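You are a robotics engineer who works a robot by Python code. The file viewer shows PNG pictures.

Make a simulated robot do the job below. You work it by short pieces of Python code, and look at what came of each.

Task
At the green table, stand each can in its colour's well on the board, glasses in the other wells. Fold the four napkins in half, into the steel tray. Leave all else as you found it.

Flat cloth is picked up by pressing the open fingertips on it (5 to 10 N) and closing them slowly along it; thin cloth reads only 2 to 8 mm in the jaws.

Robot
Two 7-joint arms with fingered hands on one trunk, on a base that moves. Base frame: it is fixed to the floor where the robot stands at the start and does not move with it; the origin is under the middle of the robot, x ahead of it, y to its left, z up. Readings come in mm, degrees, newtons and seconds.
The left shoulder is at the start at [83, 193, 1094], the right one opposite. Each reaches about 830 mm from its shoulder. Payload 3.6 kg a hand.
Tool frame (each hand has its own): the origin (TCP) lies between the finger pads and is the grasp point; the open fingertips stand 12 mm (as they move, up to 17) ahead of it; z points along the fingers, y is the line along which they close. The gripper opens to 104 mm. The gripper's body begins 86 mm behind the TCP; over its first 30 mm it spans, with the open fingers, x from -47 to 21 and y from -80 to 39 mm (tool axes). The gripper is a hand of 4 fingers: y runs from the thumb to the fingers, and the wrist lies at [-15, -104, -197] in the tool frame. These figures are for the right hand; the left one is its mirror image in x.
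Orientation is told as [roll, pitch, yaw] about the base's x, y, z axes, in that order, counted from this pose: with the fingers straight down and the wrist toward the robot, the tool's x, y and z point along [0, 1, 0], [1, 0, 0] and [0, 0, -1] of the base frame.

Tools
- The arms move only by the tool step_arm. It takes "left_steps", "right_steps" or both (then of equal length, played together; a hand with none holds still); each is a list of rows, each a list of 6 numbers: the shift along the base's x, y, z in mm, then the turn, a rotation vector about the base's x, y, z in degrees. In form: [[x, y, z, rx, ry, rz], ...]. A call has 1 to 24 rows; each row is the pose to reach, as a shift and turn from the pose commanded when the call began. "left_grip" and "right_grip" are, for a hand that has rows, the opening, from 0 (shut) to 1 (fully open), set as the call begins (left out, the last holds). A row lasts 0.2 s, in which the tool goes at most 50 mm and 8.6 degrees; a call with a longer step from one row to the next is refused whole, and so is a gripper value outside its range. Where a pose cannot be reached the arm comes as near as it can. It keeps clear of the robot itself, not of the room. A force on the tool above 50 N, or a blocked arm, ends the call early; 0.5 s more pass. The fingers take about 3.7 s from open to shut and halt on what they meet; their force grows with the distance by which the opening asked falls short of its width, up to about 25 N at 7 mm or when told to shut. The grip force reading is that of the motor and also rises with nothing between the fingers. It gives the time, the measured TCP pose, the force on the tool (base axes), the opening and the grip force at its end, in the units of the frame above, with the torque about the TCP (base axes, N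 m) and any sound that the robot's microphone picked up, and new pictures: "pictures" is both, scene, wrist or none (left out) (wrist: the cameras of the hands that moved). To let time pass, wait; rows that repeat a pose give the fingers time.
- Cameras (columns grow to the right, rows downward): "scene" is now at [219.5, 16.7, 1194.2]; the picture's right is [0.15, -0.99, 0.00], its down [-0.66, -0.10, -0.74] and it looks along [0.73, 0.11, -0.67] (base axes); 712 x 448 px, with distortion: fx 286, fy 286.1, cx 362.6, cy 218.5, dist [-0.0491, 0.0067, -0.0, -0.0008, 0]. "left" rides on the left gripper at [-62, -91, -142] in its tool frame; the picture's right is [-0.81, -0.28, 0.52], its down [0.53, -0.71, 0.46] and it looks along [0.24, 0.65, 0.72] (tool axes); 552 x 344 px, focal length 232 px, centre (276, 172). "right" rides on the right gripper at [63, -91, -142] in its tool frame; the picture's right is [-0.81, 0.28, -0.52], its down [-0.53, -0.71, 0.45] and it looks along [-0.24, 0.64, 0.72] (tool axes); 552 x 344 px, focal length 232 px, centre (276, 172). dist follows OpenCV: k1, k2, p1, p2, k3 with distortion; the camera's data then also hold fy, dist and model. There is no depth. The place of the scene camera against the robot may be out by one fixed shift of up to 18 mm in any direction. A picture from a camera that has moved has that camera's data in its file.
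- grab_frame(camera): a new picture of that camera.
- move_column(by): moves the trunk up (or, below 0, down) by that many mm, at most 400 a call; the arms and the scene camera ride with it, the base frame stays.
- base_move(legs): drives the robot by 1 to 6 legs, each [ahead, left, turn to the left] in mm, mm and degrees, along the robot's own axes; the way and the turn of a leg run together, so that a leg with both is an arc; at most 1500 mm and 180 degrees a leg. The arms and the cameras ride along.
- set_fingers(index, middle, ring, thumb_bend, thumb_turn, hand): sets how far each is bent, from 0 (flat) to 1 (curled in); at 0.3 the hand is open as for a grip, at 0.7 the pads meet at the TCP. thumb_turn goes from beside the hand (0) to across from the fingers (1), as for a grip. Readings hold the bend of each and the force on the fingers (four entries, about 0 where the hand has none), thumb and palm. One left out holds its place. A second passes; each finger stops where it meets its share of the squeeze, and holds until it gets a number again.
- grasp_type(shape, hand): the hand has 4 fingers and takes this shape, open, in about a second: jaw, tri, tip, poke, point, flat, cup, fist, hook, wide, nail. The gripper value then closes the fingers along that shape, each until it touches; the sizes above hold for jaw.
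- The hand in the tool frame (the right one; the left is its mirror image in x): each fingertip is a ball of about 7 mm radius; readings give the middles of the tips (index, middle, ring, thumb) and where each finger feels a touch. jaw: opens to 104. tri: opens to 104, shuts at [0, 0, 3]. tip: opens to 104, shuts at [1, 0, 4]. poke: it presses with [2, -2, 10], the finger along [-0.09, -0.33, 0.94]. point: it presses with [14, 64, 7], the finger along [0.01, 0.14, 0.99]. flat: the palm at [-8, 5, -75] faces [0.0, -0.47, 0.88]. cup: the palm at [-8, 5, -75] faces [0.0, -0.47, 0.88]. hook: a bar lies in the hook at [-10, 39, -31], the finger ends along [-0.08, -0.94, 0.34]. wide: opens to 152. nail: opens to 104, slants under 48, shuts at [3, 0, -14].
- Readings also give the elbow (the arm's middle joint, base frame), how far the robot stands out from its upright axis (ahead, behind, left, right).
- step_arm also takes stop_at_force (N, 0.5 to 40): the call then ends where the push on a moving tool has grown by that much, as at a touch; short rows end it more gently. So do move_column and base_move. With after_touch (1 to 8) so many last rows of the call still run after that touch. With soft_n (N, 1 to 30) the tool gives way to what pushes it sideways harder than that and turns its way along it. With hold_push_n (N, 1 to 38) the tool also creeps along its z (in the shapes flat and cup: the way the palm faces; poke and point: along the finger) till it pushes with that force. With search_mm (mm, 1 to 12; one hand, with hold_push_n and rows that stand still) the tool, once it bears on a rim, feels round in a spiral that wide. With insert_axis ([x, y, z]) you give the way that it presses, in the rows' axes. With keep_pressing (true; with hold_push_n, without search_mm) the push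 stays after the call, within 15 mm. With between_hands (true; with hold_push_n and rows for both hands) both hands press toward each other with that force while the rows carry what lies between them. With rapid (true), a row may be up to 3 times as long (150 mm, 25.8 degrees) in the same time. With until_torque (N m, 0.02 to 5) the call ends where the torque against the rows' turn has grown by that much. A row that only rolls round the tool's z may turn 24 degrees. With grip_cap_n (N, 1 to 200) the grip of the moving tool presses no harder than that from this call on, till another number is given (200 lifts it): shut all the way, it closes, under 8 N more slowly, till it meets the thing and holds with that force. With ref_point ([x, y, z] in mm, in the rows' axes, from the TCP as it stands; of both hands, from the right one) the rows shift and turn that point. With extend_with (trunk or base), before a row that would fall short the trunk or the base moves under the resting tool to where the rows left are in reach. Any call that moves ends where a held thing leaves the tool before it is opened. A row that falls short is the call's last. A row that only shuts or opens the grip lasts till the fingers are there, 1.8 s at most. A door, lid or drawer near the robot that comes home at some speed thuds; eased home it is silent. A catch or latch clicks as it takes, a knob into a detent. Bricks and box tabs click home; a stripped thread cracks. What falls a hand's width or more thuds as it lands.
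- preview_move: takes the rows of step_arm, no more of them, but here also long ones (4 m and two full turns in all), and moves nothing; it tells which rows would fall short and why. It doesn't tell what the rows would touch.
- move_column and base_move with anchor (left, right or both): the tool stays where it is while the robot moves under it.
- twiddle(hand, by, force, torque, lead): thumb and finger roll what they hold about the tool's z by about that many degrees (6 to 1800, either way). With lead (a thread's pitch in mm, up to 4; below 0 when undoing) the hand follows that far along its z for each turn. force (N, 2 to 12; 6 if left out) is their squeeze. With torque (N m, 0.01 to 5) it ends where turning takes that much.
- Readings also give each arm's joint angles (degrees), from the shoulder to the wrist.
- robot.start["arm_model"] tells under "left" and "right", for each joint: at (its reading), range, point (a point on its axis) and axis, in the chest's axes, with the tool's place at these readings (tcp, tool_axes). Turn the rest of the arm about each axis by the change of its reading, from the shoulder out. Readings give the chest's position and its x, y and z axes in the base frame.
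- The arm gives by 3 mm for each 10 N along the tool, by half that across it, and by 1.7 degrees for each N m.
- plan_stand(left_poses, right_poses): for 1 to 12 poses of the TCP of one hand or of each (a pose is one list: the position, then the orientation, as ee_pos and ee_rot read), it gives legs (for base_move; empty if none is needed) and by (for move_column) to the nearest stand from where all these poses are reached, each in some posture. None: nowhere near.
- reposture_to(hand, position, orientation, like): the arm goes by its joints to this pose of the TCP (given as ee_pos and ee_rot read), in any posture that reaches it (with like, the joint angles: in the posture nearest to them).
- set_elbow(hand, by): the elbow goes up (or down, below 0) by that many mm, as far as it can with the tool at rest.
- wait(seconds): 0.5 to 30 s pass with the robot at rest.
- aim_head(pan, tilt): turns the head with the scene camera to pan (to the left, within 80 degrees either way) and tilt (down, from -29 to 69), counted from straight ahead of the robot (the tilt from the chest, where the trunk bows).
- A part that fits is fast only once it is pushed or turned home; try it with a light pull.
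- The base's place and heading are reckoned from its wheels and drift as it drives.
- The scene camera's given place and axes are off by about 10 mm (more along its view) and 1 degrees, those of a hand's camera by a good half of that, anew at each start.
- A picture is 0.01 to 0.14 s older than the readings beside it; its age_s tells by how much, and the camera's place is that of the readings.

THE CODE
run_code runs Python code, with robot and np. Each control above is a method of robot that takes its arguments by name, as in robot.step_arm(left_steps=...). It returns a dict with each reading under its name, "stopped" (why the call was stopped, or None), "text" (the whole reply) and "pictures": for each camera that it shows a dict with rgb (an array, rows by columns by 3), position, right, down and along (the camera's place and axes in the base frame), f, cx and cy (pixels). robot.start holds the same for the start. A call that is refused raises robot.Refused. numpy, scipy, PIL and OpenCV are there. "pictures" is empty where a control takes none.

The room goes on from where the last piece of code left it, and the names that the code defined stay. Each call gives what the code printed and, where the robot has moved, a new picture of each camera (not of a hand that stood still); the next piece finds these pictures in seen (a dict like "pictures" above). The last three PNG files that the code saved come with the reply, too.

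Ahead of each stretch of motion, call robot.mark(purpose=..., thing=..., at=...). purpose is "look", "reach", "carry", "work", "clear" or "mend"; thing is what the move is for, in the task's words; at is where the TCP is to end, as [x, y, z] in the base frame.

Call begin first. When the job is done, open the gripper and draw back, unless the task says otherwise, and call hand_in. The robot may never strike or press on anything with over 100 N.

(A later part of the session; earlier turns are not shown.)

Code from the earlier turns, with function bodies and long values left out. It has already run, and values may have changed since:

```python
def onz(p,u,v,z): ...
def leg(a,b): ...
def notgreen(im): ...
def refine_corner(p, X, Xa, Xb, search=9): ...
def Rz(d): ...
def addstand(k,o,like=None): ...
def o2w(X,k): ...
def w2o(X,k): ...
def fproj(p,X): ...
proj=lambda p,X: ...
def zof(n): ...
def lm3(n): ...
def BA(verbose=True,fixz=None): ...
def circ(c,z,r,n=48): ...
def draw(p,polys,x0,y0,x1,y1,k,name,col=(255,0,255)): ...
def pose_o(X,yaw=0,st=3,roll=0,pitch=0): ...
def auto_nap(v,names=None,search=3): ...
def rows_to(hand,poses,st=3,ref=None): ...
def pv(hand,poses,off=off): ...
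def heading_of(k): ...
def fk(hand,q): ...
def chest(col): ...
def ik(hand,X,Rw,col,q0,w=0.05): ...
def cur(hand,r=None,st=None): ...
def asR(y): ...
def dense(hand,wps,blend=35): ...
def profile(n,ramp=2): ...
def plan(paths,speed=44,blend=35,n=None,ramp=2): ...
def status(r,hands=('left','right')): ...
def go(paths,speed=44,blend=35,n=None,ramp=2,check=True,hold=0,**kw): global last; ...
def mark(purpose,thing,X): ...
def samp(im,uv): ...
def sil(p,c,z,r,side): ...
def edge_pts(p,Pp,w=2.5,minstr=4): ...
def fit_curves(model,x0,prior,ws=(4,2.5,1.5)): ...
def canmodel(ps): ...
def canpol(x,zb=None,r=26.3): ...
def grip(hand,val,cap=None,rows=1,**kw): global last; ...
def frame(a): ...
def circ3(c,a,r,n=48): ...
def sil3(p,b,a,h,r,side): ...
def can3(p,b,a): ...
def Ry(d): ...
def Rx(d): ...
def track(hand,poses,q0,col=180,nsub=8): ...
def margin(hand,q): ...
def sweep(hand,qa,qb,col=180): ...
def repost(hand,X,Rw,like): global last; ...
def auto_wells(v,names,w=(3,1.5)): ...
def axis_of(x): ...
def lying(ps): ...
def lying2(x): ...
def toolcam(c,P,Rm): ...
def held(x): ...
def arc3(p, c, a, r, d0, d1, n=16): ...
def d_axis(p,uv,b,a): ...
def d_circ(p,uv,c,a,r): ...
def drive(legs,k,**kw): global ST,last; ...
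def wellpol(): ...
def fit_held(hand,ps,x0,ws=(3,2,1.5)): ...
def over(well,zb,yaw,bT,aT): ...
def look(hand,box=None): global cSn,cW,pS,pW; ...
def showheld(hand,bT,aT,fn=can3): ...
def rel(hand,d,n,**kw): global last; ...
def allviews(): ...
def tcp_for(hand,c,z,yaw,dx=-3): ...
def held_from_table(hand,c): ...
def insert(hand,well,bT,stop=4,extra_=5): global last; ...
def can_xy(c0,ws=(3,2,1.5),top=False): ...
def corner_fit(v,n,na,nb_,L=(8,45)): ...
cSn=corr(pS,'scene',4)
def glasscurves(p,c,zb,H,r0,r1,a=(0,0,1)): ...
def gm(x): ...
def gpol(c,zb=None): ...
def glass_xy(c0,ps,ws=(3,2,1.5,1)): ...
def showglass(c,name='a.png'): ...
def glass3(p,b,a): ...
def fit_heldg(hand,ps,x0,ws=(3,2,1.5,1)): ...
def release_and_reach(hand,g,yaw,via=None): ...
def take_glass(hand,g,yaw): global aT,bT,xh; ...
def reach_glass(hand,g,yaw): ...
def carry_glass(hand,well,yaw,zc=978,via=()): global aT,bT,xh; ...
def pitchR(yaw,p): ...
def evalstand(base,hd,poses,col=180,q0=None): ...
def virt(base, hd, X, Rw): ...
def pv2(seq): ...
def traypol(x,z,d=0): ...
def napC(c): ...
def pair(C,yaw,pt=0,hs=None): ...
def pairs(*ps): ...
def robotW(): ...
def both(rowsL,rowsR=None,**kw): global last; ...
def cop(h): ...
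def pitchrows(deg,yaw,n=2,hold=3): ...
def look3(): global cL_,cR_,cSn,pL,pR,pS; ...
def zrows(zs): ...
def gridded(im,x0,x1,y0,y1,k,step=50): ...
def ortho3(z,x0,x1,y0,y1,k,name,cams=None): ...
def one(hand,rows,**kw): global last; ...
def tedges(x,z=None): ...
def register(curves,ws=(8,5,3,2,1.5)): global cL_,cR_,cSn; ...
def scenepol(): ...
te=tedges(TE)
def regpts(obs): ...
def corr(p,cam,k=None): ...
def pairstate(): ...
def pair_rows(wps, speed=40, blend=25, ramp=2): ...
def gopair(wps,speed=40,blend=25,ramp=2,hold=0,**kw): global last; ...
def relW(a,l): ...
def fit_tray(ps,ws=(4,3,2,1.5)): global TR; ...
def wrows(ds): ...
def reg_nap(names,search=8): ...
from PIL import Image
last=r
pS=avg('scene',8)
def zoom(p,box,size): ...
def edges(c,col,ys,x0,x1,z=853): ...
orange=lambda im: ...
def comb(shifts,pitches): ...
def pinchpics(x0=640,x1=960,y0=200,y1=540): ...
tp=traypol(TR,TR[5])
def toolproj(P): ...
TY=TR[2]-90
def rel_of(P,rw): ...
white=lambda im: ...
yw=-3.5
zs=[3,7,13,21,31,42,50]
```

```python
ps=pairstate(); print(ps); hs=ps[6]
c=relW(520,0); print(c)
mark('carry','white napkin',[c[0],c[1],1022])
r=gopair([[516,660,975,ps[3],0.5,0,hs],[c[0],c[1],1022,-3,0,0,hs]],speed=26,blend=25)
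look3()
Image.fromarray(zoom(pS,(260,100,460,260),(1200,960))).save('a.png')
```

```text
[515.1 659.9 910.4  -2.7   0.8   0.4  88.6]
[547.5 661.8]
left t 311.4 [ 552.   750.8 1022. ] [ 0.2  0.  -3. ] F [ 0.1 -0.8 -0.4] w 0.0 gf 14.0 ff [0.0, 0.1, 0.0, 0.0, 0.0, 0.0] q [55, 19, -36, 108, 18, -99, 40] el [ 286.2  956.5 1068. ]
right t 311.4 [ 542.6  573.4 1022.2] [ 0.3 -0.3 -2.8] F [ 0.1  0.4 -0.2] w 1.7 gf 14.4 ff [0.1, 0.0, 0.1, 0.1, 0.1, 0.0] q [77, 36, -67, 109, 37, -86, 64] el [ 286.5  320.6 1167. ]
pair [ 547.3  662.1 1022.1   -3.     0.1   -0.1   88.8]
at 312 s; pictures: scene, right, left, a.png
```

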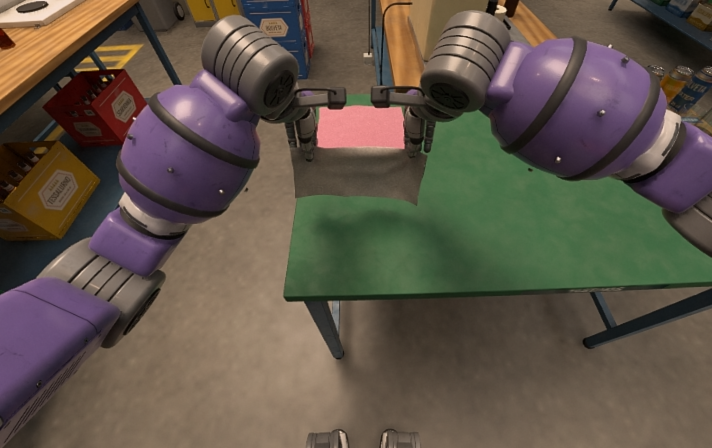

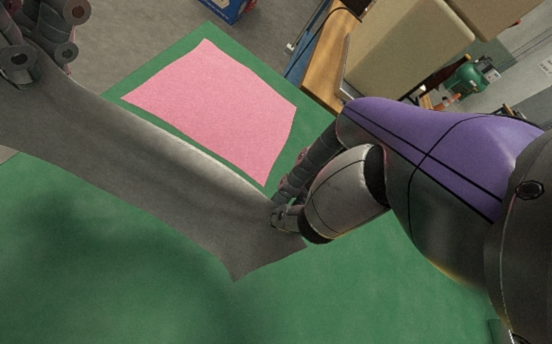

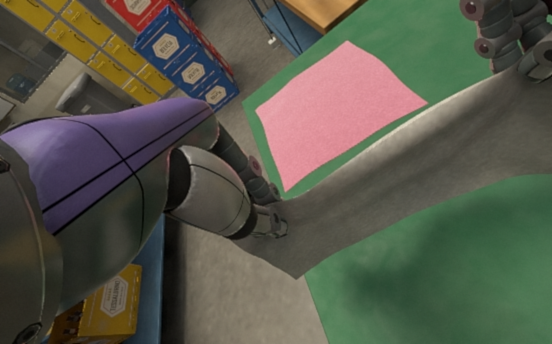

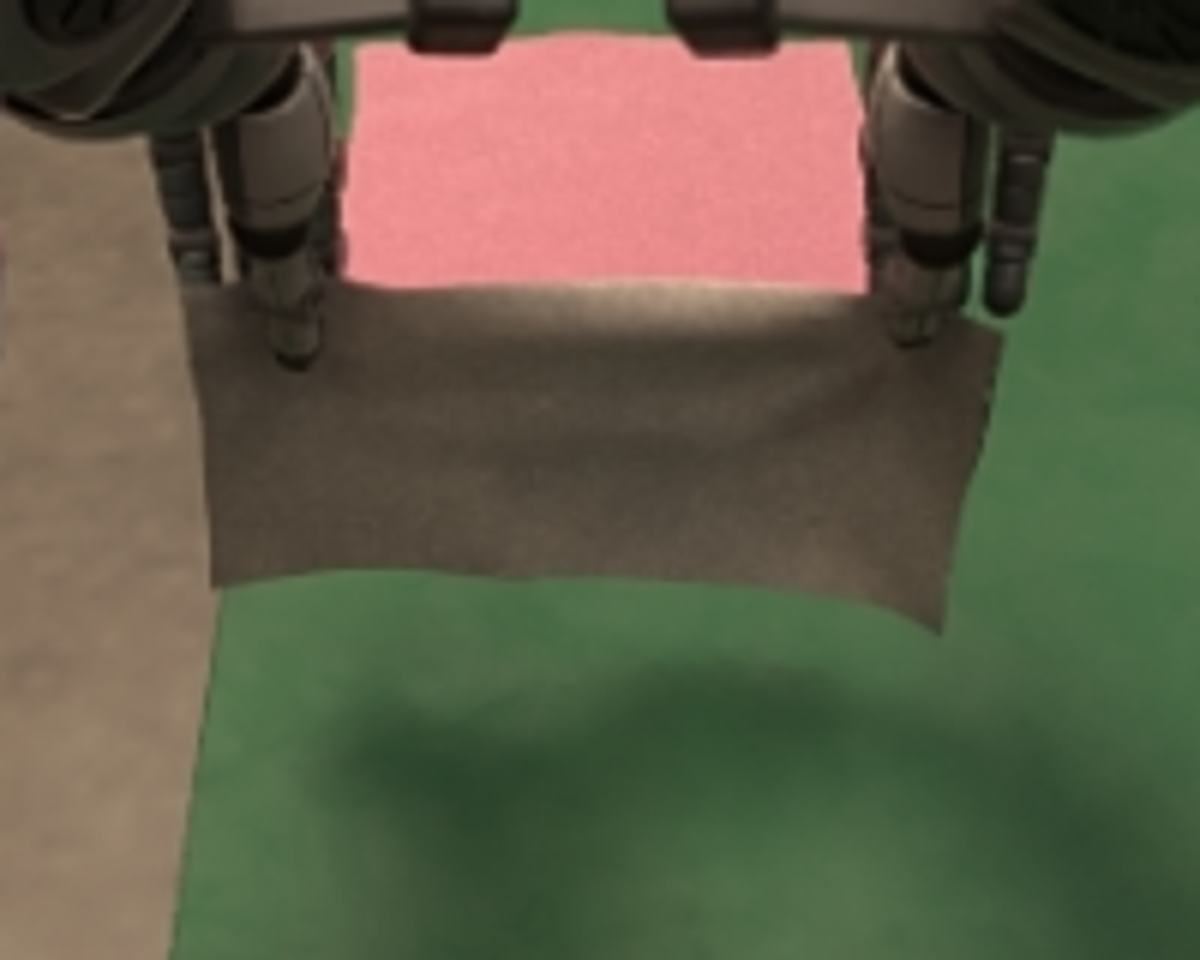

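```python
lg=leg(robotW(),[140,200,-68]); print(lg)
mark('carry','white napkin',[335,-282,1022])
drive([lg],10)
look3()
draw(cSn,scenepol(),90,120,410,380,4,'a.png')
```

```text
[393.6646863964496, -350.5456576376007, -65.31528559486705]
robot in W [151.6 195.3] heading -63.28471440513295
left t 315.8 [ 464.1 -229.6 1022. ] [  0.    0.1 -63.7] F [-0.1 -0.5 -0.3] w 0.0 gf 13.6 ff [0.0, 0.0, 0.0, 0.0, 0.0, 0.0] q [55, 19, -36, 108, 18, -99, 40] el [ 514.3  104.4 1068. ]
right t 315.8 [ 305.6 -307.9 1021.3] [  0.4   0.2 -63.6] F [-0.2 -0.5 -0.6] w 1.7 gf 14.1 ff [0.0, 0.0, 0.0, 0.1, 0.0, 0.1] q [78, 36, -67, 109, 38, -86, 64] el [ -38.8 -206.  1168. ]
  | cut short: leg 1
at 317 s; pictures: scene, right, left, a.png
```

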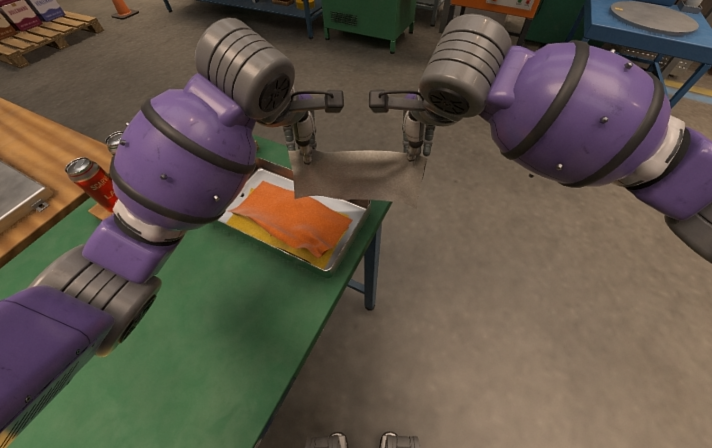

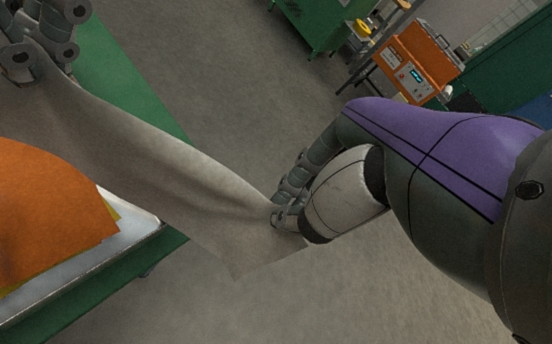

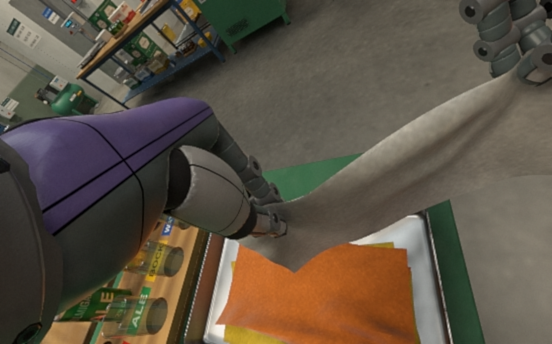

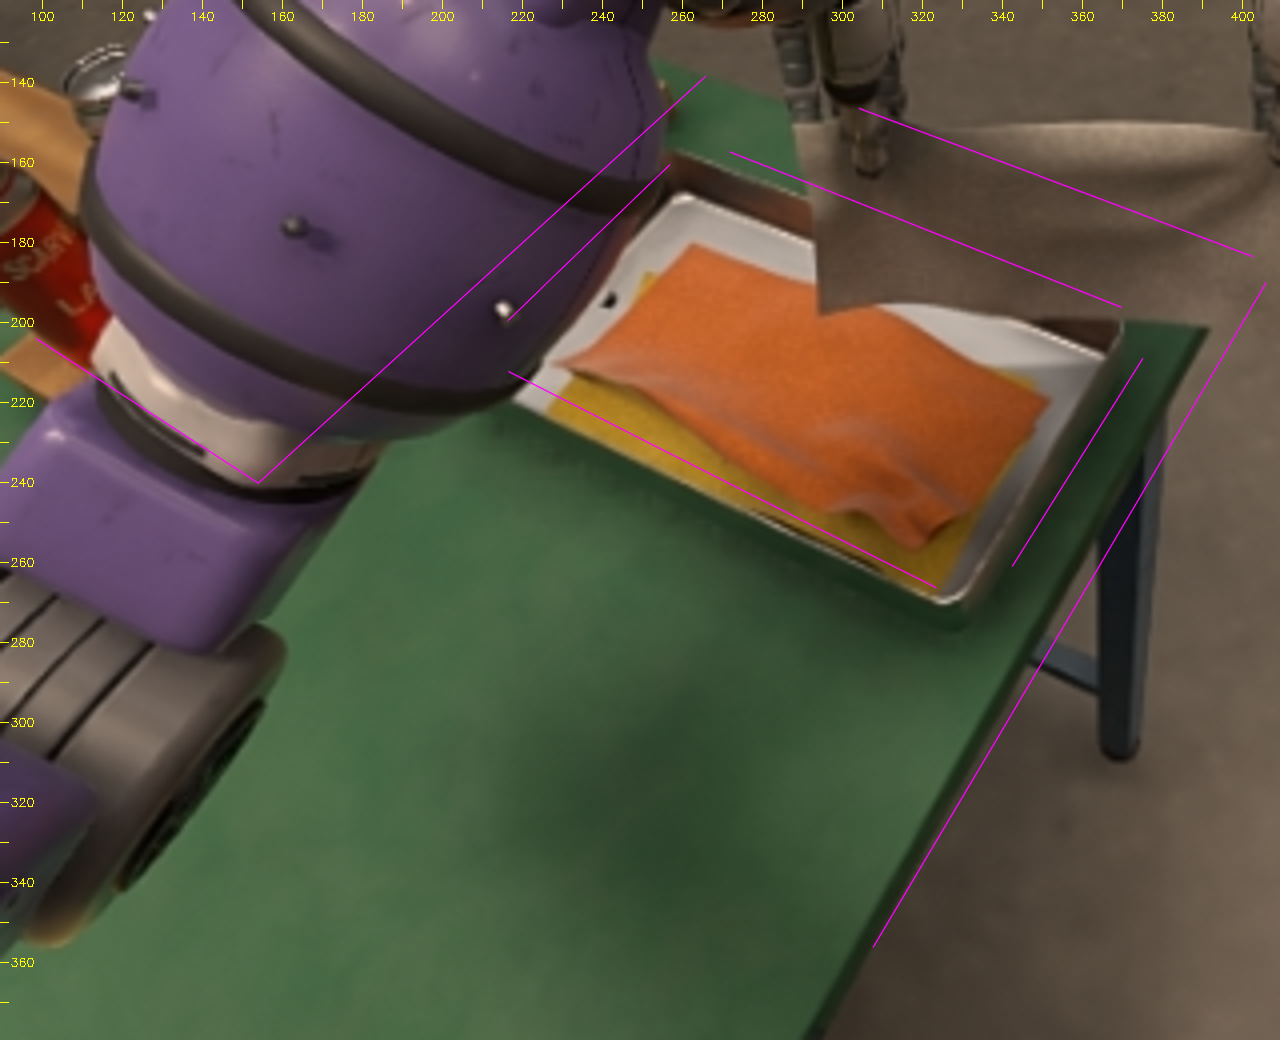

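```python
regpts([('scene',np.array([358.5,-103.5,893.]),(328,270)),('scene',np.array([352,-276,893.]),(370,200.5)),('scene',np.array([658,-287,893.]),(259,157.5))])
print(robotW())
look3()
register([('scene',tp[0][:17]),('scene',te[0][6:]),('scene',tp[3][:]),('scene',tp[1][16:])],ws=(5,3,2,1.5))
print(robotW())
look3()
draw(cSn,scenepol(),90,120,410,380,4,'a.png')
ortho3(868,330,690,-340,-60,1.3,'b.png')
```

```text
shift [-6.8 -2.  -0.8] [-0.1 -0.6  1.6  1.4 -1.7 -1.4]
[np.float64(144.8231863694), np.float64(193.27200718705757), np.float64(-64.07760719277914)]
stand shift [ 5.9  5.  -1.2] 0.17
[np.float64(150.71528936753512), np.float64(198.26722979567228), np.float64(-65.23665068608284)]
at 317 s; pictures: a.png, b.png
```

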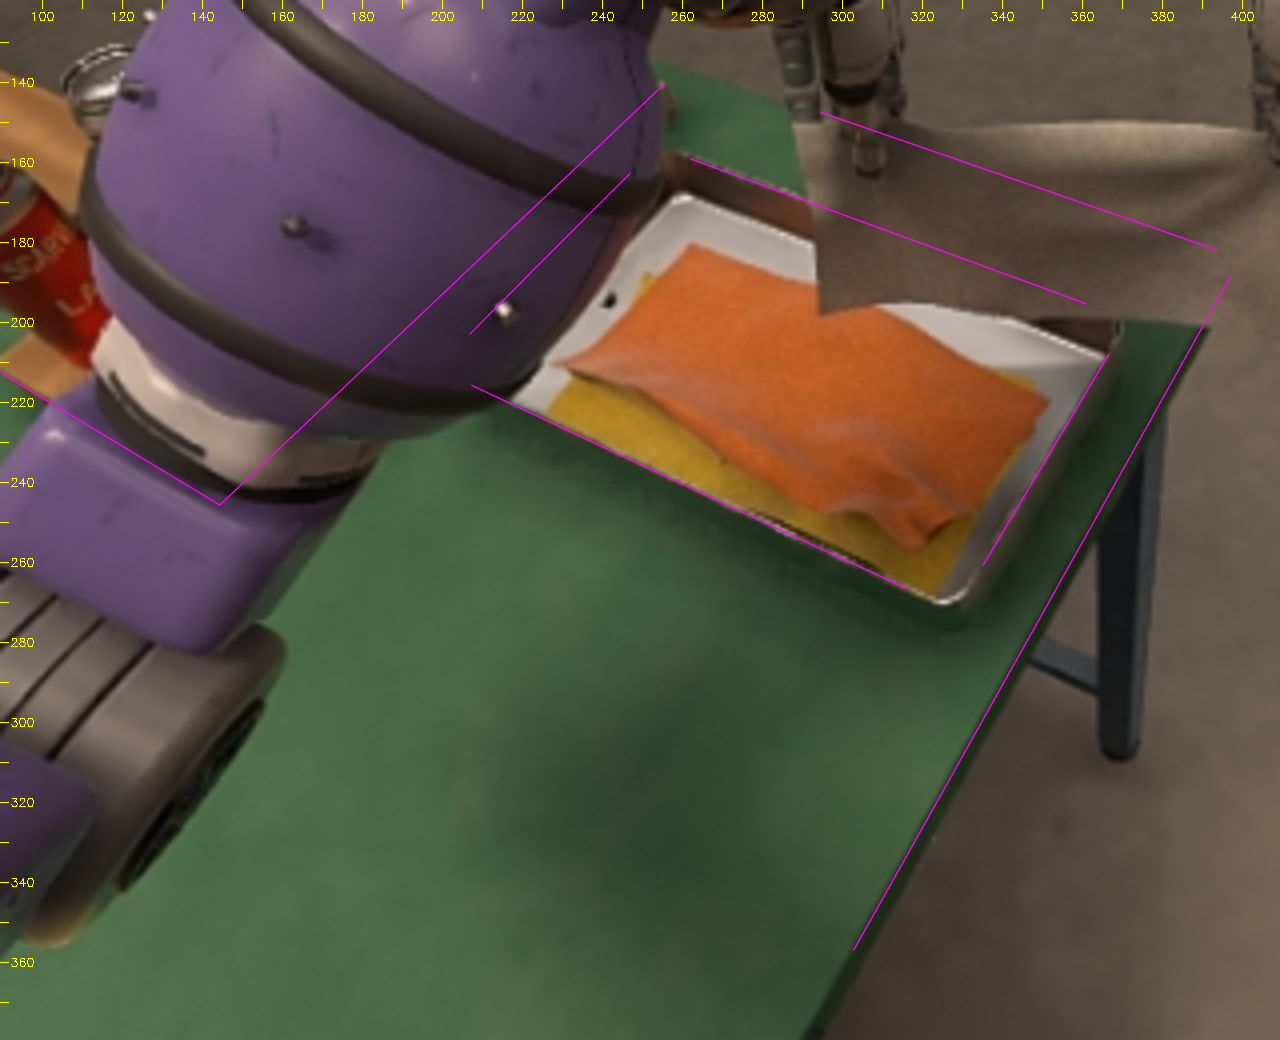

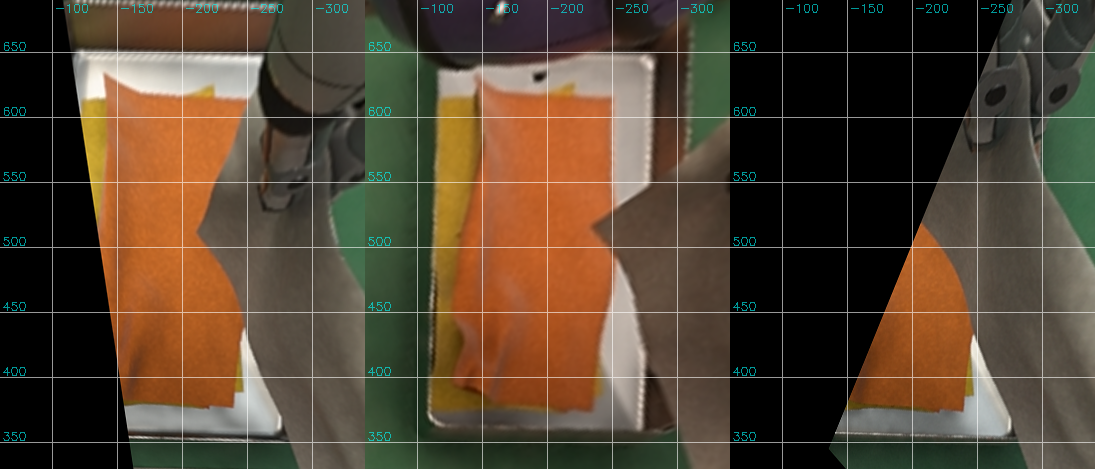

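```python
ps=pairstate(); print(ps); hs=ps[6]
mark('carry','white napkin',[504,-170,888])
r=gopair([[465,-338,1015,TY+6,7,0,hs],[502,-345,985,TY,10,0,hs],[503,-328,955,TY,12,0,hs],[504,-288,945,TY-1,15,0,hs],[504,-243,928,TY-2,18,0,hs],[504,-203,908,TY-2,19,0,hs]],speed=24,blend=18)
look3()
ortho3(870,330,690,-340,-60,1.3,'a.png')
```

```text
[ 368.  -273.5 1021.6  -65.7   -0.2    0.4   88.4]
left t 322.2 [ 593.  -207.   908.7] [ -0.4 -18.9 -93.1] F [-0.2  1.  -0.7] w 0.0 gf 13.6 ff [0.0, 0.0, 0.0, 0.1, 0.1, 0.0] q [33, 39, -20, 91, 57, -42, -18] el [ 556.4  236.7 1052. ]
right t 322.2 [ 416.8 -196.8  908.5] [ -0.2 -19.2 -93.4] F [-0.  -0.1 -0.7] w 1.7 gf 14.0 ff [0.0, 0.0, 0.0, 0.0, 0.1, 0.1] q [66, -3, -88, 82, -2, -108, 105] el [ 134.5 -108.2 1086. ]
pair [ 504.9 -201.9  908.6  -93.3   19.1    0.1   88.3]
at 322 s; pictures: scene, right, left, a.png
```

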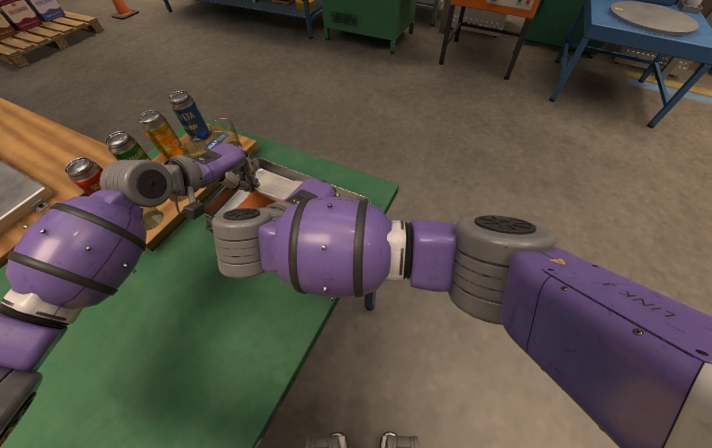

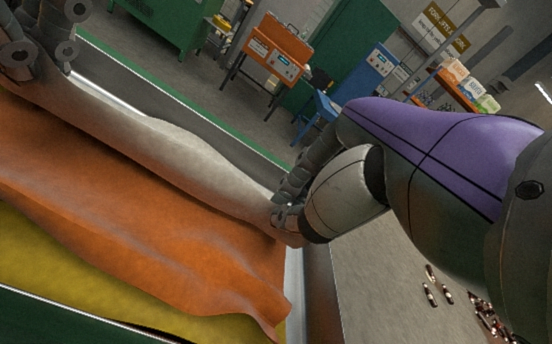

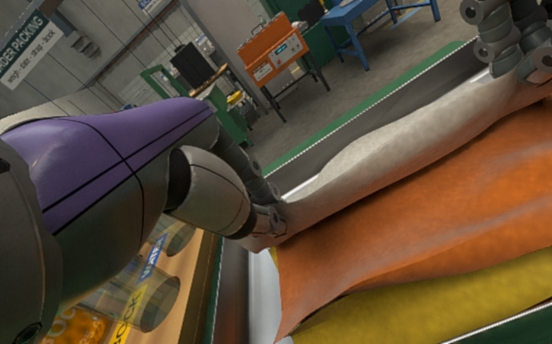

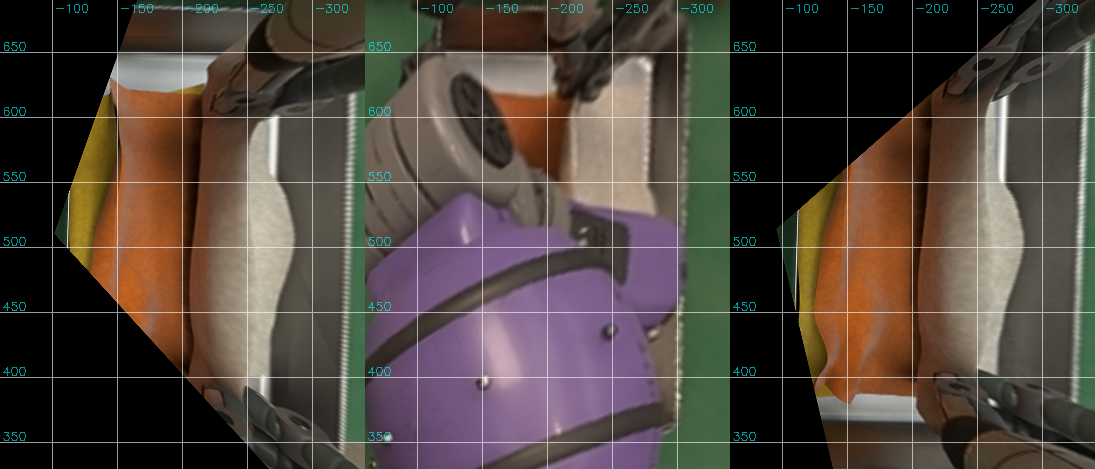

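```python
r=gopair([[504,-182,896,TY-2,20,0,hs],[504,-168,886,TY-2,20,0,hs]],speed=12,blend=8)
look3()
ortho3(868,330,690,-340,-60,1.3,'a.png')
```

```text
left t 323.8 [ 592.1 -172.9  885.5] [  0.4 -20.2 -93.3] F [-0.2  0.8 -0.7] w 0.0 gf 14.0 ff [0.0, 0.0, 0.0, 0.0, 0.0, 0.0] q [25, 42, -18, 94, 59, -36, -20] el [ 553.5  274.3 1050. ]
right t 323.8 [ 415.4 -162.4  886.2] [  0.  -19.6 -93.5] F [-0.  -0.1 -0.2] w 1.7 gf 14.1 ff [0.0, 0.0, 0.0, 0.1, 0.0, 0.0] q [62, -5, -92, 82, -4, -110, 108] el [ 138.9  -90.7 1073. ]
pair [ 503.7 -167.6  885.9  -93.4   19.9   -0.4   88.5]
at 324 s; pictures: scene, right, left, a.png
```

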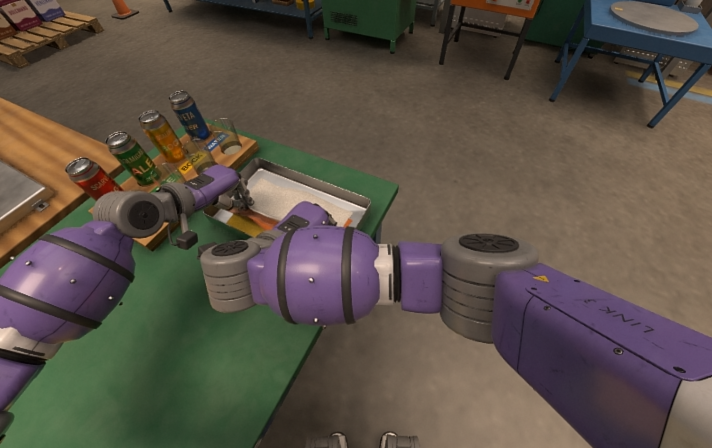

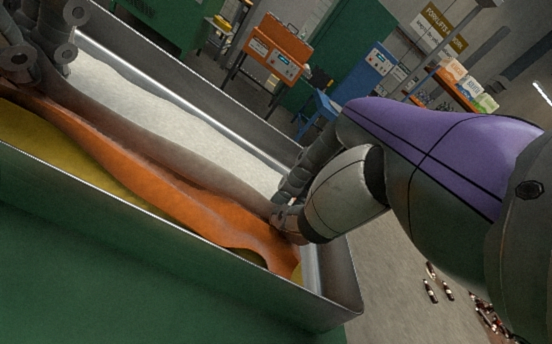

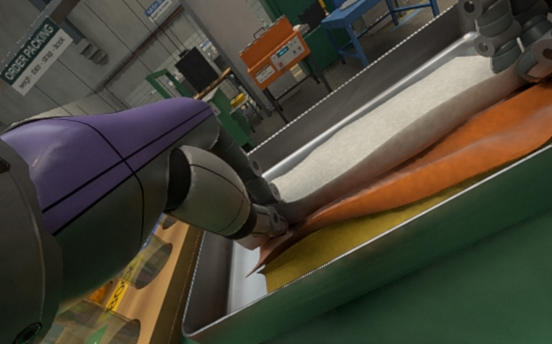

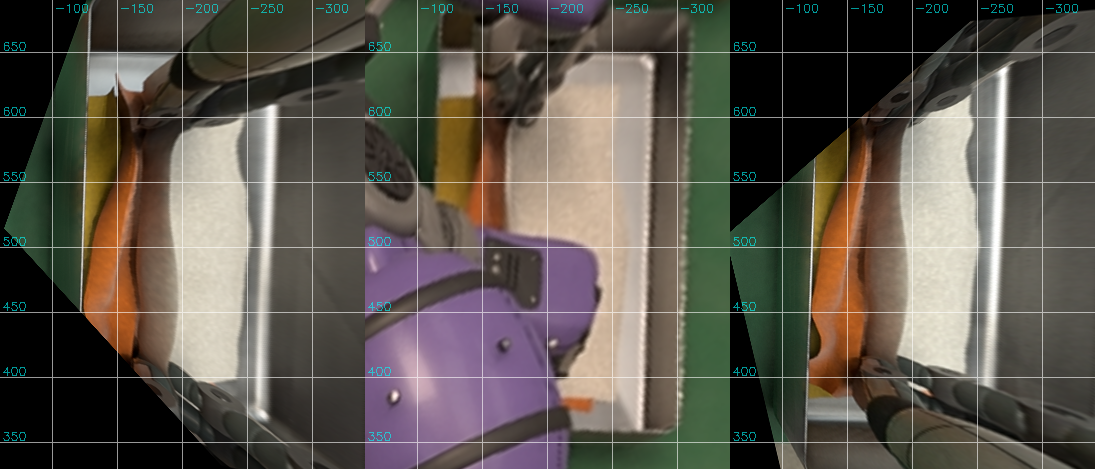

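```python
mark('clear','white napkin',[504,-138,934])
d=[[0,3,1],[0,7,4],[0,12,9],[0,18,17],[0,25,30],[0,30,48]]
r=both(wrows([np.array(x,float) for x in d]),left_grip=0.26,right_grip=0.26,grip_cap_n=25)
look3()
ortho3(870,330,690,-340,-60,1.3,'a.png')
```

```text
left t 325.6 [ 591.9 -142.8  933.3] [  0.4 -20.2 -93.4] F [ 0.   0.7 -0.9] w 27.7 gf 0.1 ff [0.0, 0.0, 0.1, 0.0, 0.0, 0.1] q [19, 48, -12, 106, 59, -40, -13] el [ 569.3  308.1 1071. ]
right t 325.6 [ 415.5 -132.9  933.9] [  0.1 -19.6 -92.9] F [-0.5 -0.2 -0.5] w 27.4 gf 0.0 ff [0.1, 0.0, 0.0, 0.0, 0.0, 0.0] q [48, -8, -75, 90, -28, -115, 87] el [ 132.8  -36.4 1032. ]
left [[-6.1, 19.2, 4.3], [10.3, 20.7, 3.8], [27.5, 20.9, 0.1], [-0.4, -21.8, 3.7]]
right [[6.2, 20.7, 4.2], [-10.8, 20.1, 4.5], [-27.7, 21.2, 0.4], [1.0, -22.3, 2.4]]
at 326 s; pictures: scene, right, left, a.png
```

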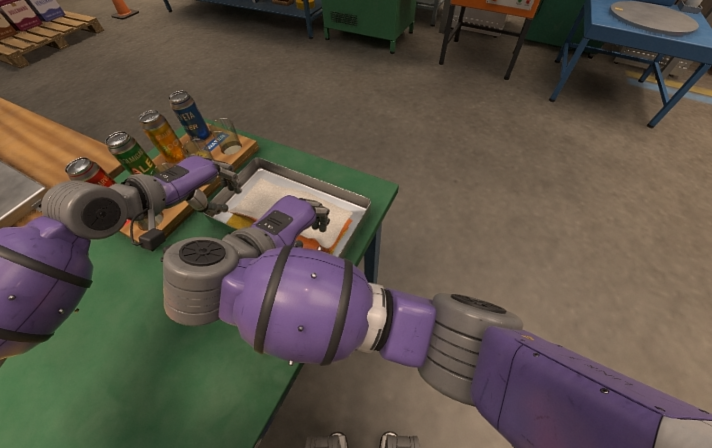

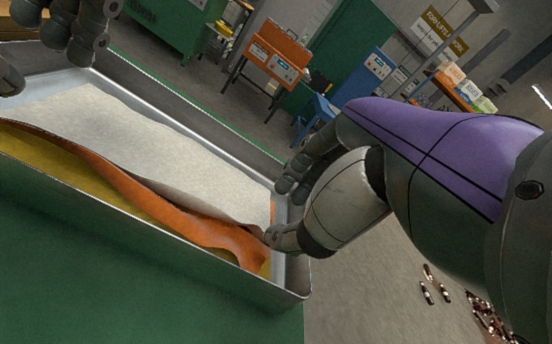

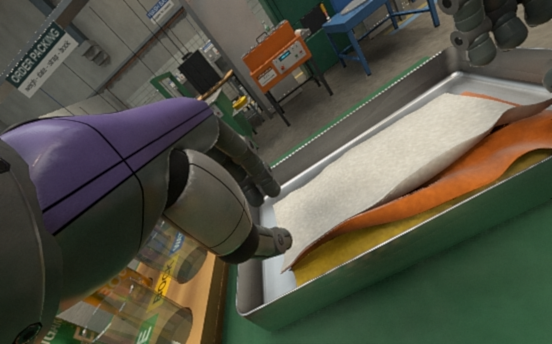

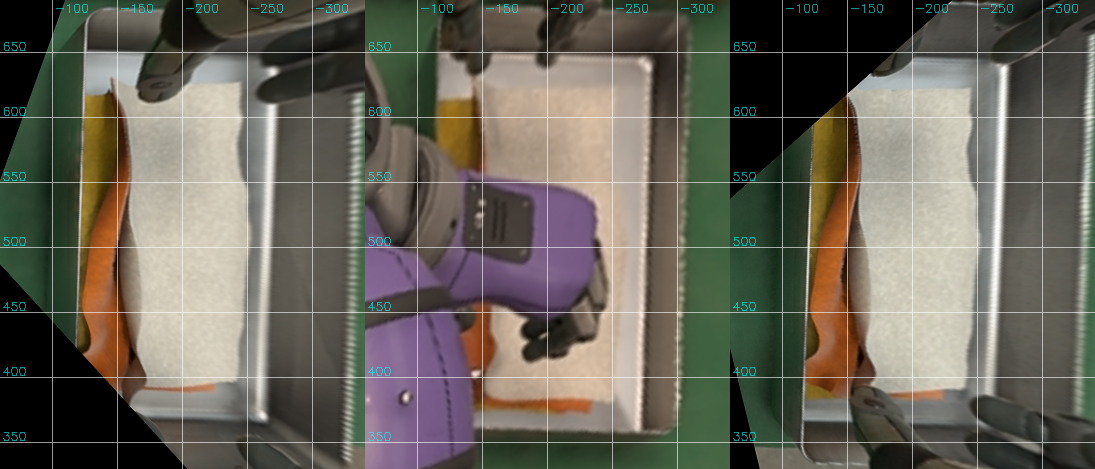

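```python
rw=np.array(robotW(),float); print(rw)
print({k:np.round(v,2) for k,v in cSn.items() if k!='rgb'})
def toW(uv,z,stand):
    P=onz(cSn,uv[0],uv[1],z); q=rel_of(P,rw); a=np.radians(stand[2])
    return np.round(q),np.round([stand[0]+q[0]*np.cos(a)-q[1]*np.sin(a),stand[1]+q[0]*np.sin(a)+q[1]*np.cos(a)])
s9=(28.1,686.1,-2.7)
for uv,z in [((339,356),0),((588,345),0),((362,447),0),((325,433),0),((325,433),100),((325,433),300),((325,433),600),((285,297),852)]:
    print(uv,z,*toW(uv,z,s9))
print(robot.start['text'][:1800])
```

```text
[149.1 198.1 -65.1]
Traceback (most recent call last):
  File "code151", line 2, in <module>
    print({k:np.round(v,2) for k,v in cSn.items() if k!='rgb'})
             ~~~~~~~~^^^^^
numpy._core._exceptions._UFuncNoLoopError: ufunc 'multiply' did not contain a loop with signature matching types (dtype('<U6'), dtype('float64')) -> None
at 326 s; pictures: none, as the robot has not moved
```

```python
print({k:np.round(cSn[k],2) for k in ('position','along')})
def toW(uv,z,stand):
    P=onz(cSn,uv[0],uv[1],z); q=rel_of(P,rw); a=np.radians(stand[2])
    return np.round(q),np.round([stand[0]+q[0]*np.cos(a)-q[1]*np.sin(a),stand[1]+q[0]*np.sin(a)+q[1]*np.cos(a)])
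s9=(28.1,686.1,-2.7)
for uv,z in [((339,356),0),((588,345),0),((362,447),0),((325,433),0),((325,433),100),((325,433),300),((325,433),600),((285,297),852)]:
    print(uv,z,*toW(uv,z,s9))
print([l for l in robot.start['text'].split('\n') if 'stands' in l or 'chest' in l])
print([l for l in last['text'].split('\n') if 'stands' in l or 'chest' in l])
```

```text
{'position': array([ 207.1,   68. , 1359.9]), 'along': array([ 0.2, -0.5, -0.8])}
(339, 356) 0 [365. 112.] [398. 781.]
(588, 345) 0 [  385. -1016.] [ 365. -347.]
(362, 447) 0 [41. 13.] [ 69. 697.]
(325, 433) 0 [ 86. 156.] [121. 838.]
(325, 433) 100 [ 90. 144.] [125. 826.]
(325, 433) 300 [ 98. 121.] [132. 803.]
(325, 433) 600 [111.  86.] [143. 767.]
(285, 297) 852 [326. 144.] [361. 814.]
['stands out: [480.0, 280.0, 570.0, 570.0]', 'chest position: [66.0, -0.0, 1104.6]', 'chest axes: [[0.8387, 0.0, -0.5446], [0.0, 1.0, 0.0], [0.5446, 0.0, 0.8387]]']
['stands out: [550.0, 260.0, 500.0, 260.0]', 'chest position: [1286.3, -351.3, 1285.8]', 'chest axes: [[0.7187, 0.6477, -0.2531], [-0.6695, 0.7429, 0.0], [0.188, 0.1694, 0.9675]]']
at 326 s; pictures: none, as the robot has not moved
```

```python
c=relW(540,0); hd=robotW()[2]
r=gopair([[490,-150,965,TY+4,14,0,90],[c[0],c[1],990,hd,0,0,90]],speed=42,blend=25,left_grip=0.53,right_grip=0.53)
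Cp,yP=napC('P')
mark('reach','pink napkin',[Cp[0]-100,Cp[1],990])
mid=[120,400,-22]; end=[176,Cp[1]+15,-1.5]
lgs=[leg(robotW(),mid),leg(mid,end)]; print(lgs)
drive(lgs,11)
look3()
Image.fromarray(zoom(pS,(0,0,712,448),(1424,896))).save('a.png')
for n in ['nP_BL','nP_BR','nP_FL','nP_FR']:
    print(n,np.round(lm3(n),1),np.round(proj(cSn,lm3(n)),1))
```

```text
left t 327.7 [ 457.6 -254.6  990.7] [ -0.3   0.  -65.2] F [ 0.4 -0.  -0.2] w 54.1 gf 0.0 ff [0.1, 0.0, 0.0, 0.0, 0.0, 0.1] q [52, 14, -32, 101, 12, -93, 34] el [ 485.1   95.6 1050. ]
right t 327.7 [ 294.8 -329.8  990.6] [  0.1   0.  -65.3] F [ 0.3 -0.2 -0.6] w 53.8 gf 0.1 ff [0.1, 0.0, 0.1, 0.0, 0.1, 0.0] q [60, 26, -46, 102, 24, -88, 47] el [ -22.1 -156.8 1092. ]
pair [ 376.2 -292.2  990.7  -65.2    0.     0.1   89.7]
[[-164.05995889257397, 129.22824230134825, 43.13665068608283], [-0.11433675311256122, 277.01472019994964, 20.5]]
robot in W [182.3 592.8] heading -9.536650686082837
STOPPED: stopped in leg 2: the robot was blocked (the scanner: something stands in the base's way); the commanded pose is now the measured one
left t 335.9 [729.9 590.2 990.5] [-0.3  0.1 -9.3] F [ 0.   0.  -0.1] w 54.1 gf 0.0 ff [0.0, 0.0, 0.0, 0.0, 0.0, 0.1] q [52, 14, -32, 101, 12, -93, 34] el [ 455.3  808.8 1050. ]
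right t 335.9 [700.3 412.7 990.3] [ 0.  -0.1 -9.6] F [ 0.1 -0.1 -0.3] w 53.8 gf 0.1 ff [0.1, 0.0, 0.1, 0.1, 0.1, 0.0] q [60, 26, -47, 102, 24, -88, 47] el [ 379.4  246.9 1091. ]
nP_BL [942.  771.2 852.9] [[248.2 149.7]]
nP_BR [929.8 523.8 852.9] [[341.1 141.1]]
nP_FL [689.7 786.8 852.9] [[233.5 229. ]]
nP_FR [678.1 537.3 852.9] [[349.4 216.7]]
at 336 s; pictures: scene, right, left, a.png
```

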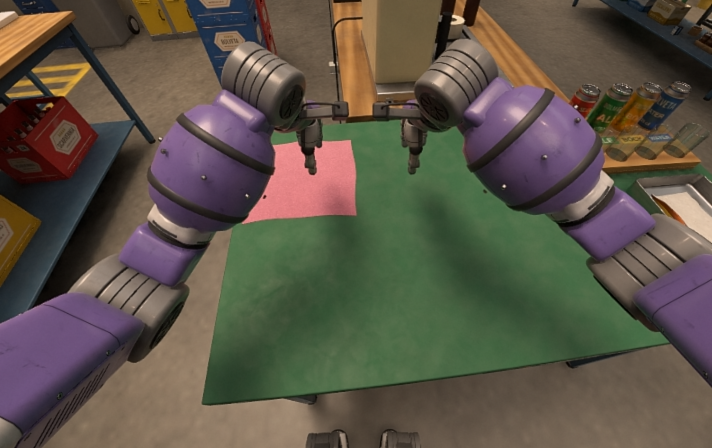

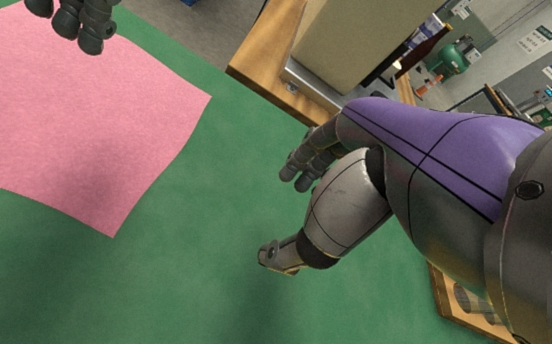

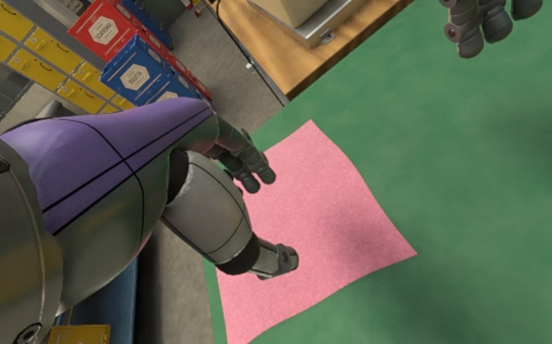

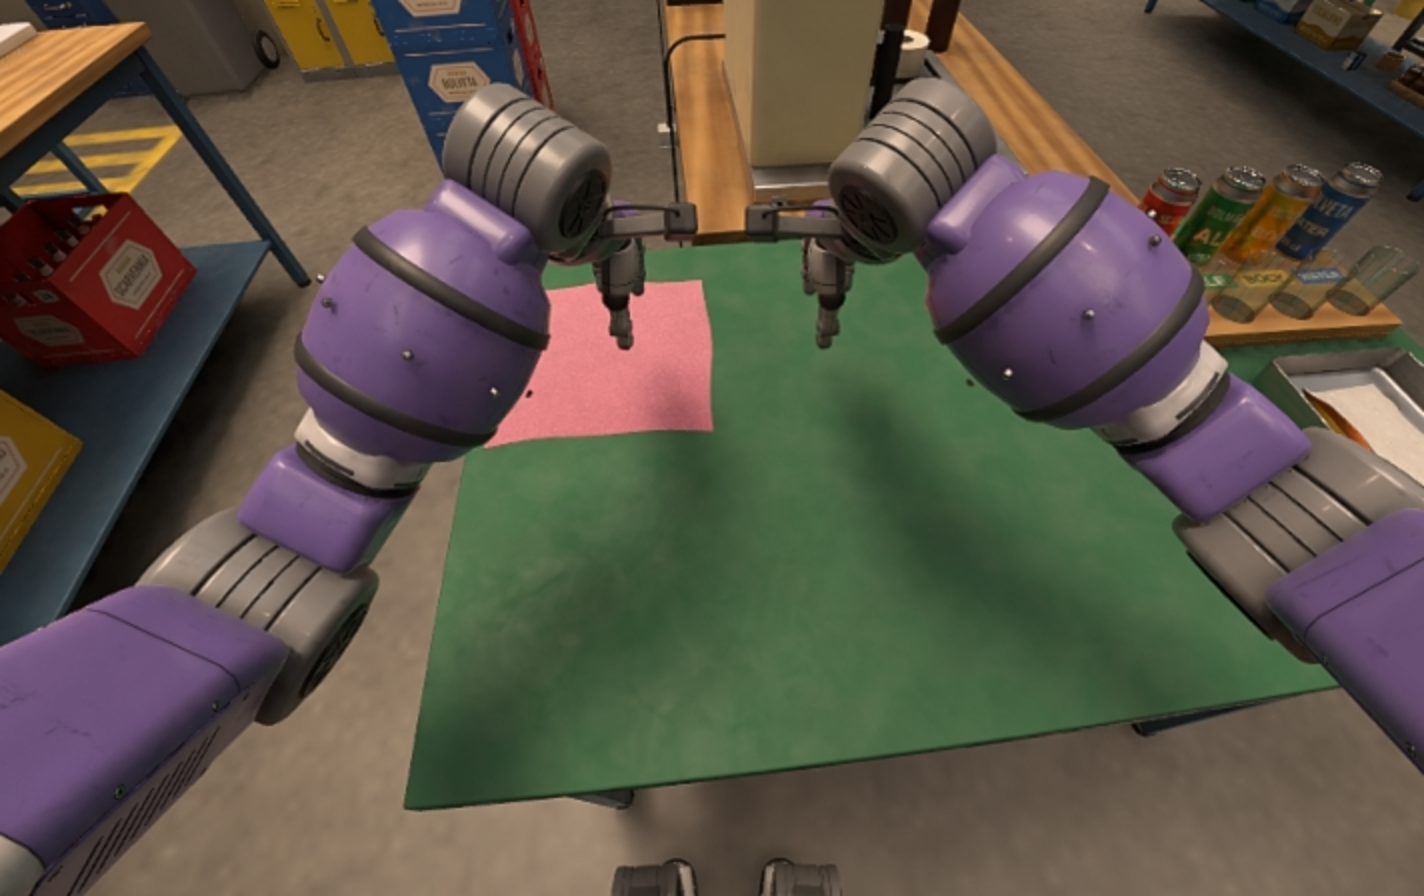

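```python
regpts([('scene',lm3('nP_BR'),(351,140.3)),('scene',lm3('nP_FR'),(356.5,215.5)),('scene',lm3('bFR'),(699,161.5)),('scene',np.array([361,814,852.]),(202,403))][:3])
print(robotW())
look3()
draw(cSn,scenepol()+[np.array([lm3(n) for n in ['nP_BL','nP_BR','nP_FR','nP_FL','nP_BL']])],0,100,712,448,2,'b.png')
ortho3(853,660,970,500,830,1.5,'a.png')
pink=lambda im:(im[...,0]>im[...,1]*1.2)&(im[...,0]>150)&(im[...,2]>im[...,1]*0.8)
for nm,c in (('L',cL_),('S',cSn),('R',cR_)):
    print(nm,[(y,None if e is None else (float(e[0]),float(e[1]))) for y,e in edges(c,pink,[765,745,710,655,600,565,545],660,970)])
```

```text
shift [-2.5 -1.4  1.9] [-1.1 -0.2 -0.1  0.   1.4 -1.2]
[np.float64(179.7831349589405), np.float64(591.3937070409971), np.float64(-7.6175710090600575)]
L [(765, (791.0, 699.0)), (745, (776.0, 696.0)), (710, (748.5, 695.5)), (655, (914.0, 691.0)), (600, (937.5, 689.5)), (565, (932.5, 685.0)), (545, (932.0, 681.0))]
S [(765, (734.0, 694.0)), (745, (775.0, 696.0)), (710, (943.0, 696.0)), (655, (903.5, 690.5)), (600, (921.0, 690.0)), (565, (934.0, 686.5)), (545, (932.5, 682.0))]
R [(765, (907.0, 873.0)), (745, (936.5, 845.0)), (710, (888.0, 796.0)), (655, (948.5, 719.5)), (600, (939.5, 690.0)), (565, (934.0, 694.0)), (545, (933.0, 681.5))]
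at 336 s; pictures: b.png, a.png
```

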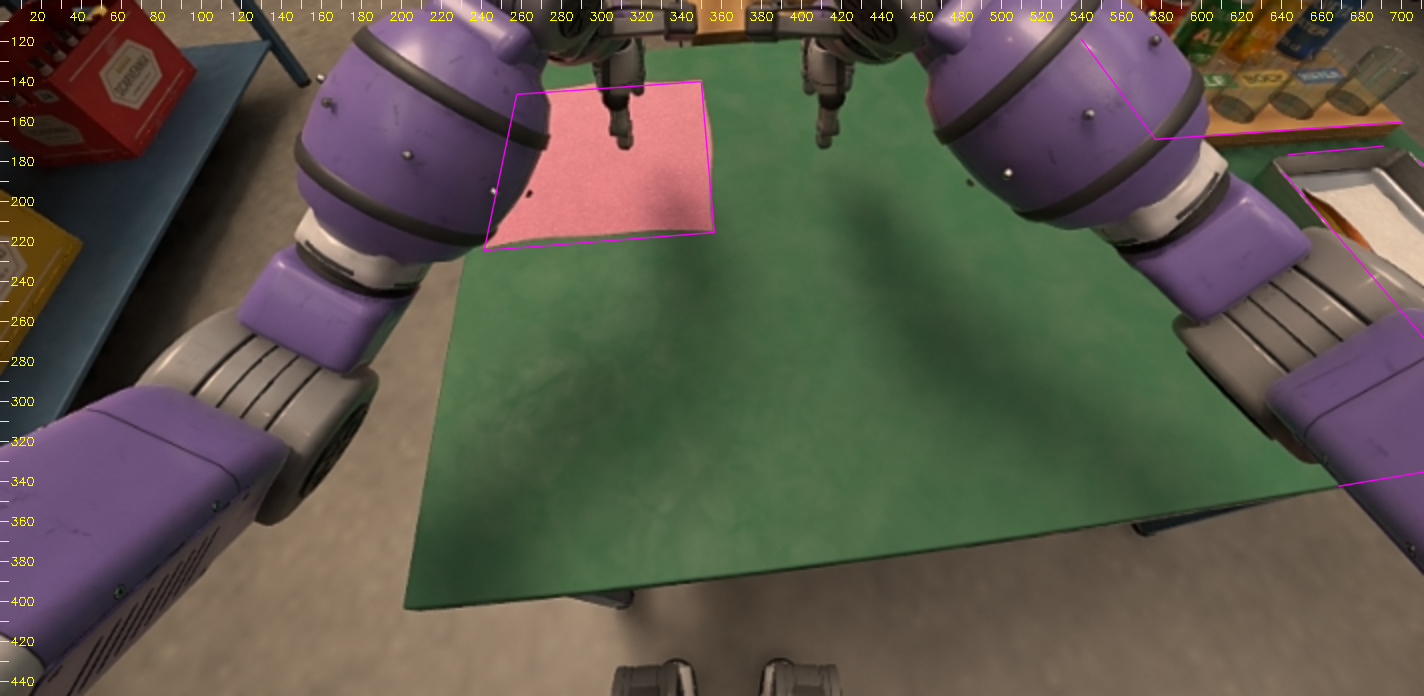

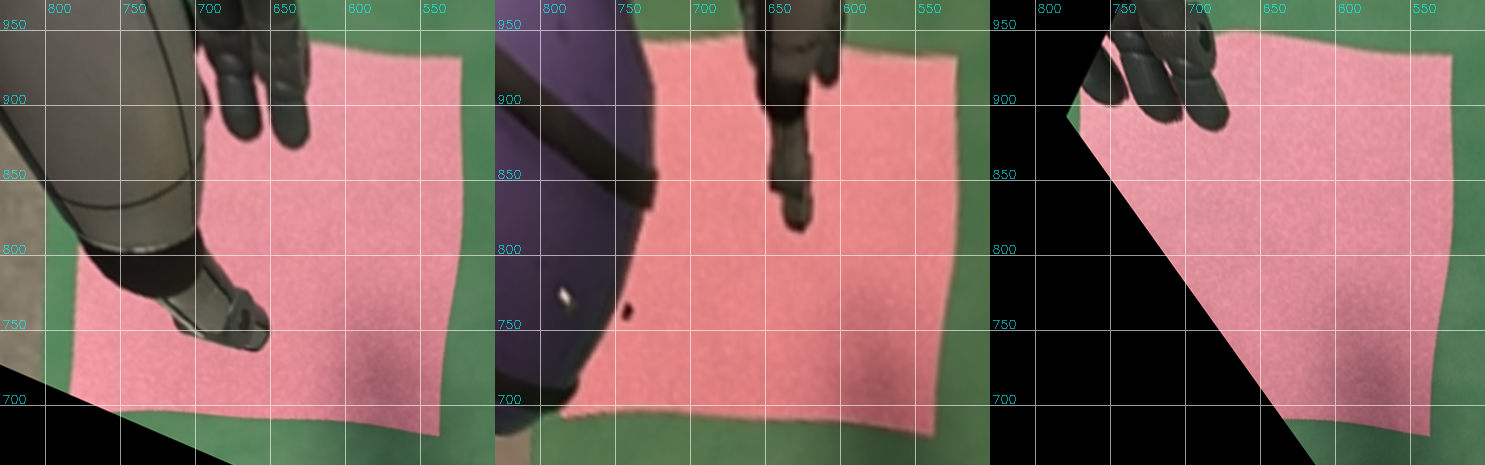

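```python
Cn=np.array([815.8,650.]); yw=-3.3; pt=0.8
mark('reach','pink napkin',[*Cn,863])
r=go(pairs(pair([Cn[0]-12,Cn[1]-10,930],yw,pt),pair([*Cn,867],yw,pt)),left_grip=0.51,right_grip=0.51,grip_cap_n=25)
mark('work','pink napkin',[*Cn,862])
r=both([[0]*6]*5,hold_push_n=8)
for h in ('left','right'): print(h,cop(h))
```

```text
left t 338.5 [820.2 740.9 867.7] [-0.1 -0.6 -3.3] F [ 0.   0.1 -0.1] w 53.8 gf 0.1 ff [0.0, 0.1, 0.0, 0.0, 0.0, 0.0] q [50, 21, -25, 70, 18, -61, 21] el [ 440.5  855.2 1055. ]
right t 338.5 [810.1 561.3 866.8] [-0.1 -0.7 -3.3] F [ 0.1  0.2 -0.6] w 53.1 gf 0.2 ff [0.0, 0.1, 0.0, 0.0, 0.0, 0.0] q [72, -5, -64, 41, 21, -54, 48] el [ 455.8  414.2 1123. ]
left t 340.0 [820.8 740.5 862. ] [-0.1 -0.5 -3.3] F [-0.5  1.2  8.4] w 53.8 gf 0.2 ff [0.0, 0.1, 0.0, 0.0, 1.9, 0.1] q [51, 21, -25, 68, 18, -60, 21] el [ 441.9  852.7 1056. ]
right t 340.0 [810.4 561.7 863.4] [-0.1 -0.6 -3.3] F [ 0.2 -0.8 10.1] w 53.5 gf 0.0 ff [0.0, 0.1, 0.0, 0.1, 0.2, 0.1] q [72, -6, -64, 39, 21, -52, 47] el [ 456.4  420.3 1124. ]
  | left_touch: [-, -, -, [-3.2, -38.7, 11.3]]
left [[-6.4, 32.9, 3.4], [10.9, 34.1, 3.7], [27.0, 34.0, 1.7], [1.1, -34.5, 3.1]]
right [[5.4, 33.5, 3.9], [-11.3, 33.8, 3.5], [-27.2, 34.5, -0.1], [-0.6, -35.7, 3.4]]
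left ('Fz 8.4', 'cop y -11 x -1')
right ('Fz 10.1', 'cop y -38 x 0')
at 340 s; pictures: scene, right, left
```

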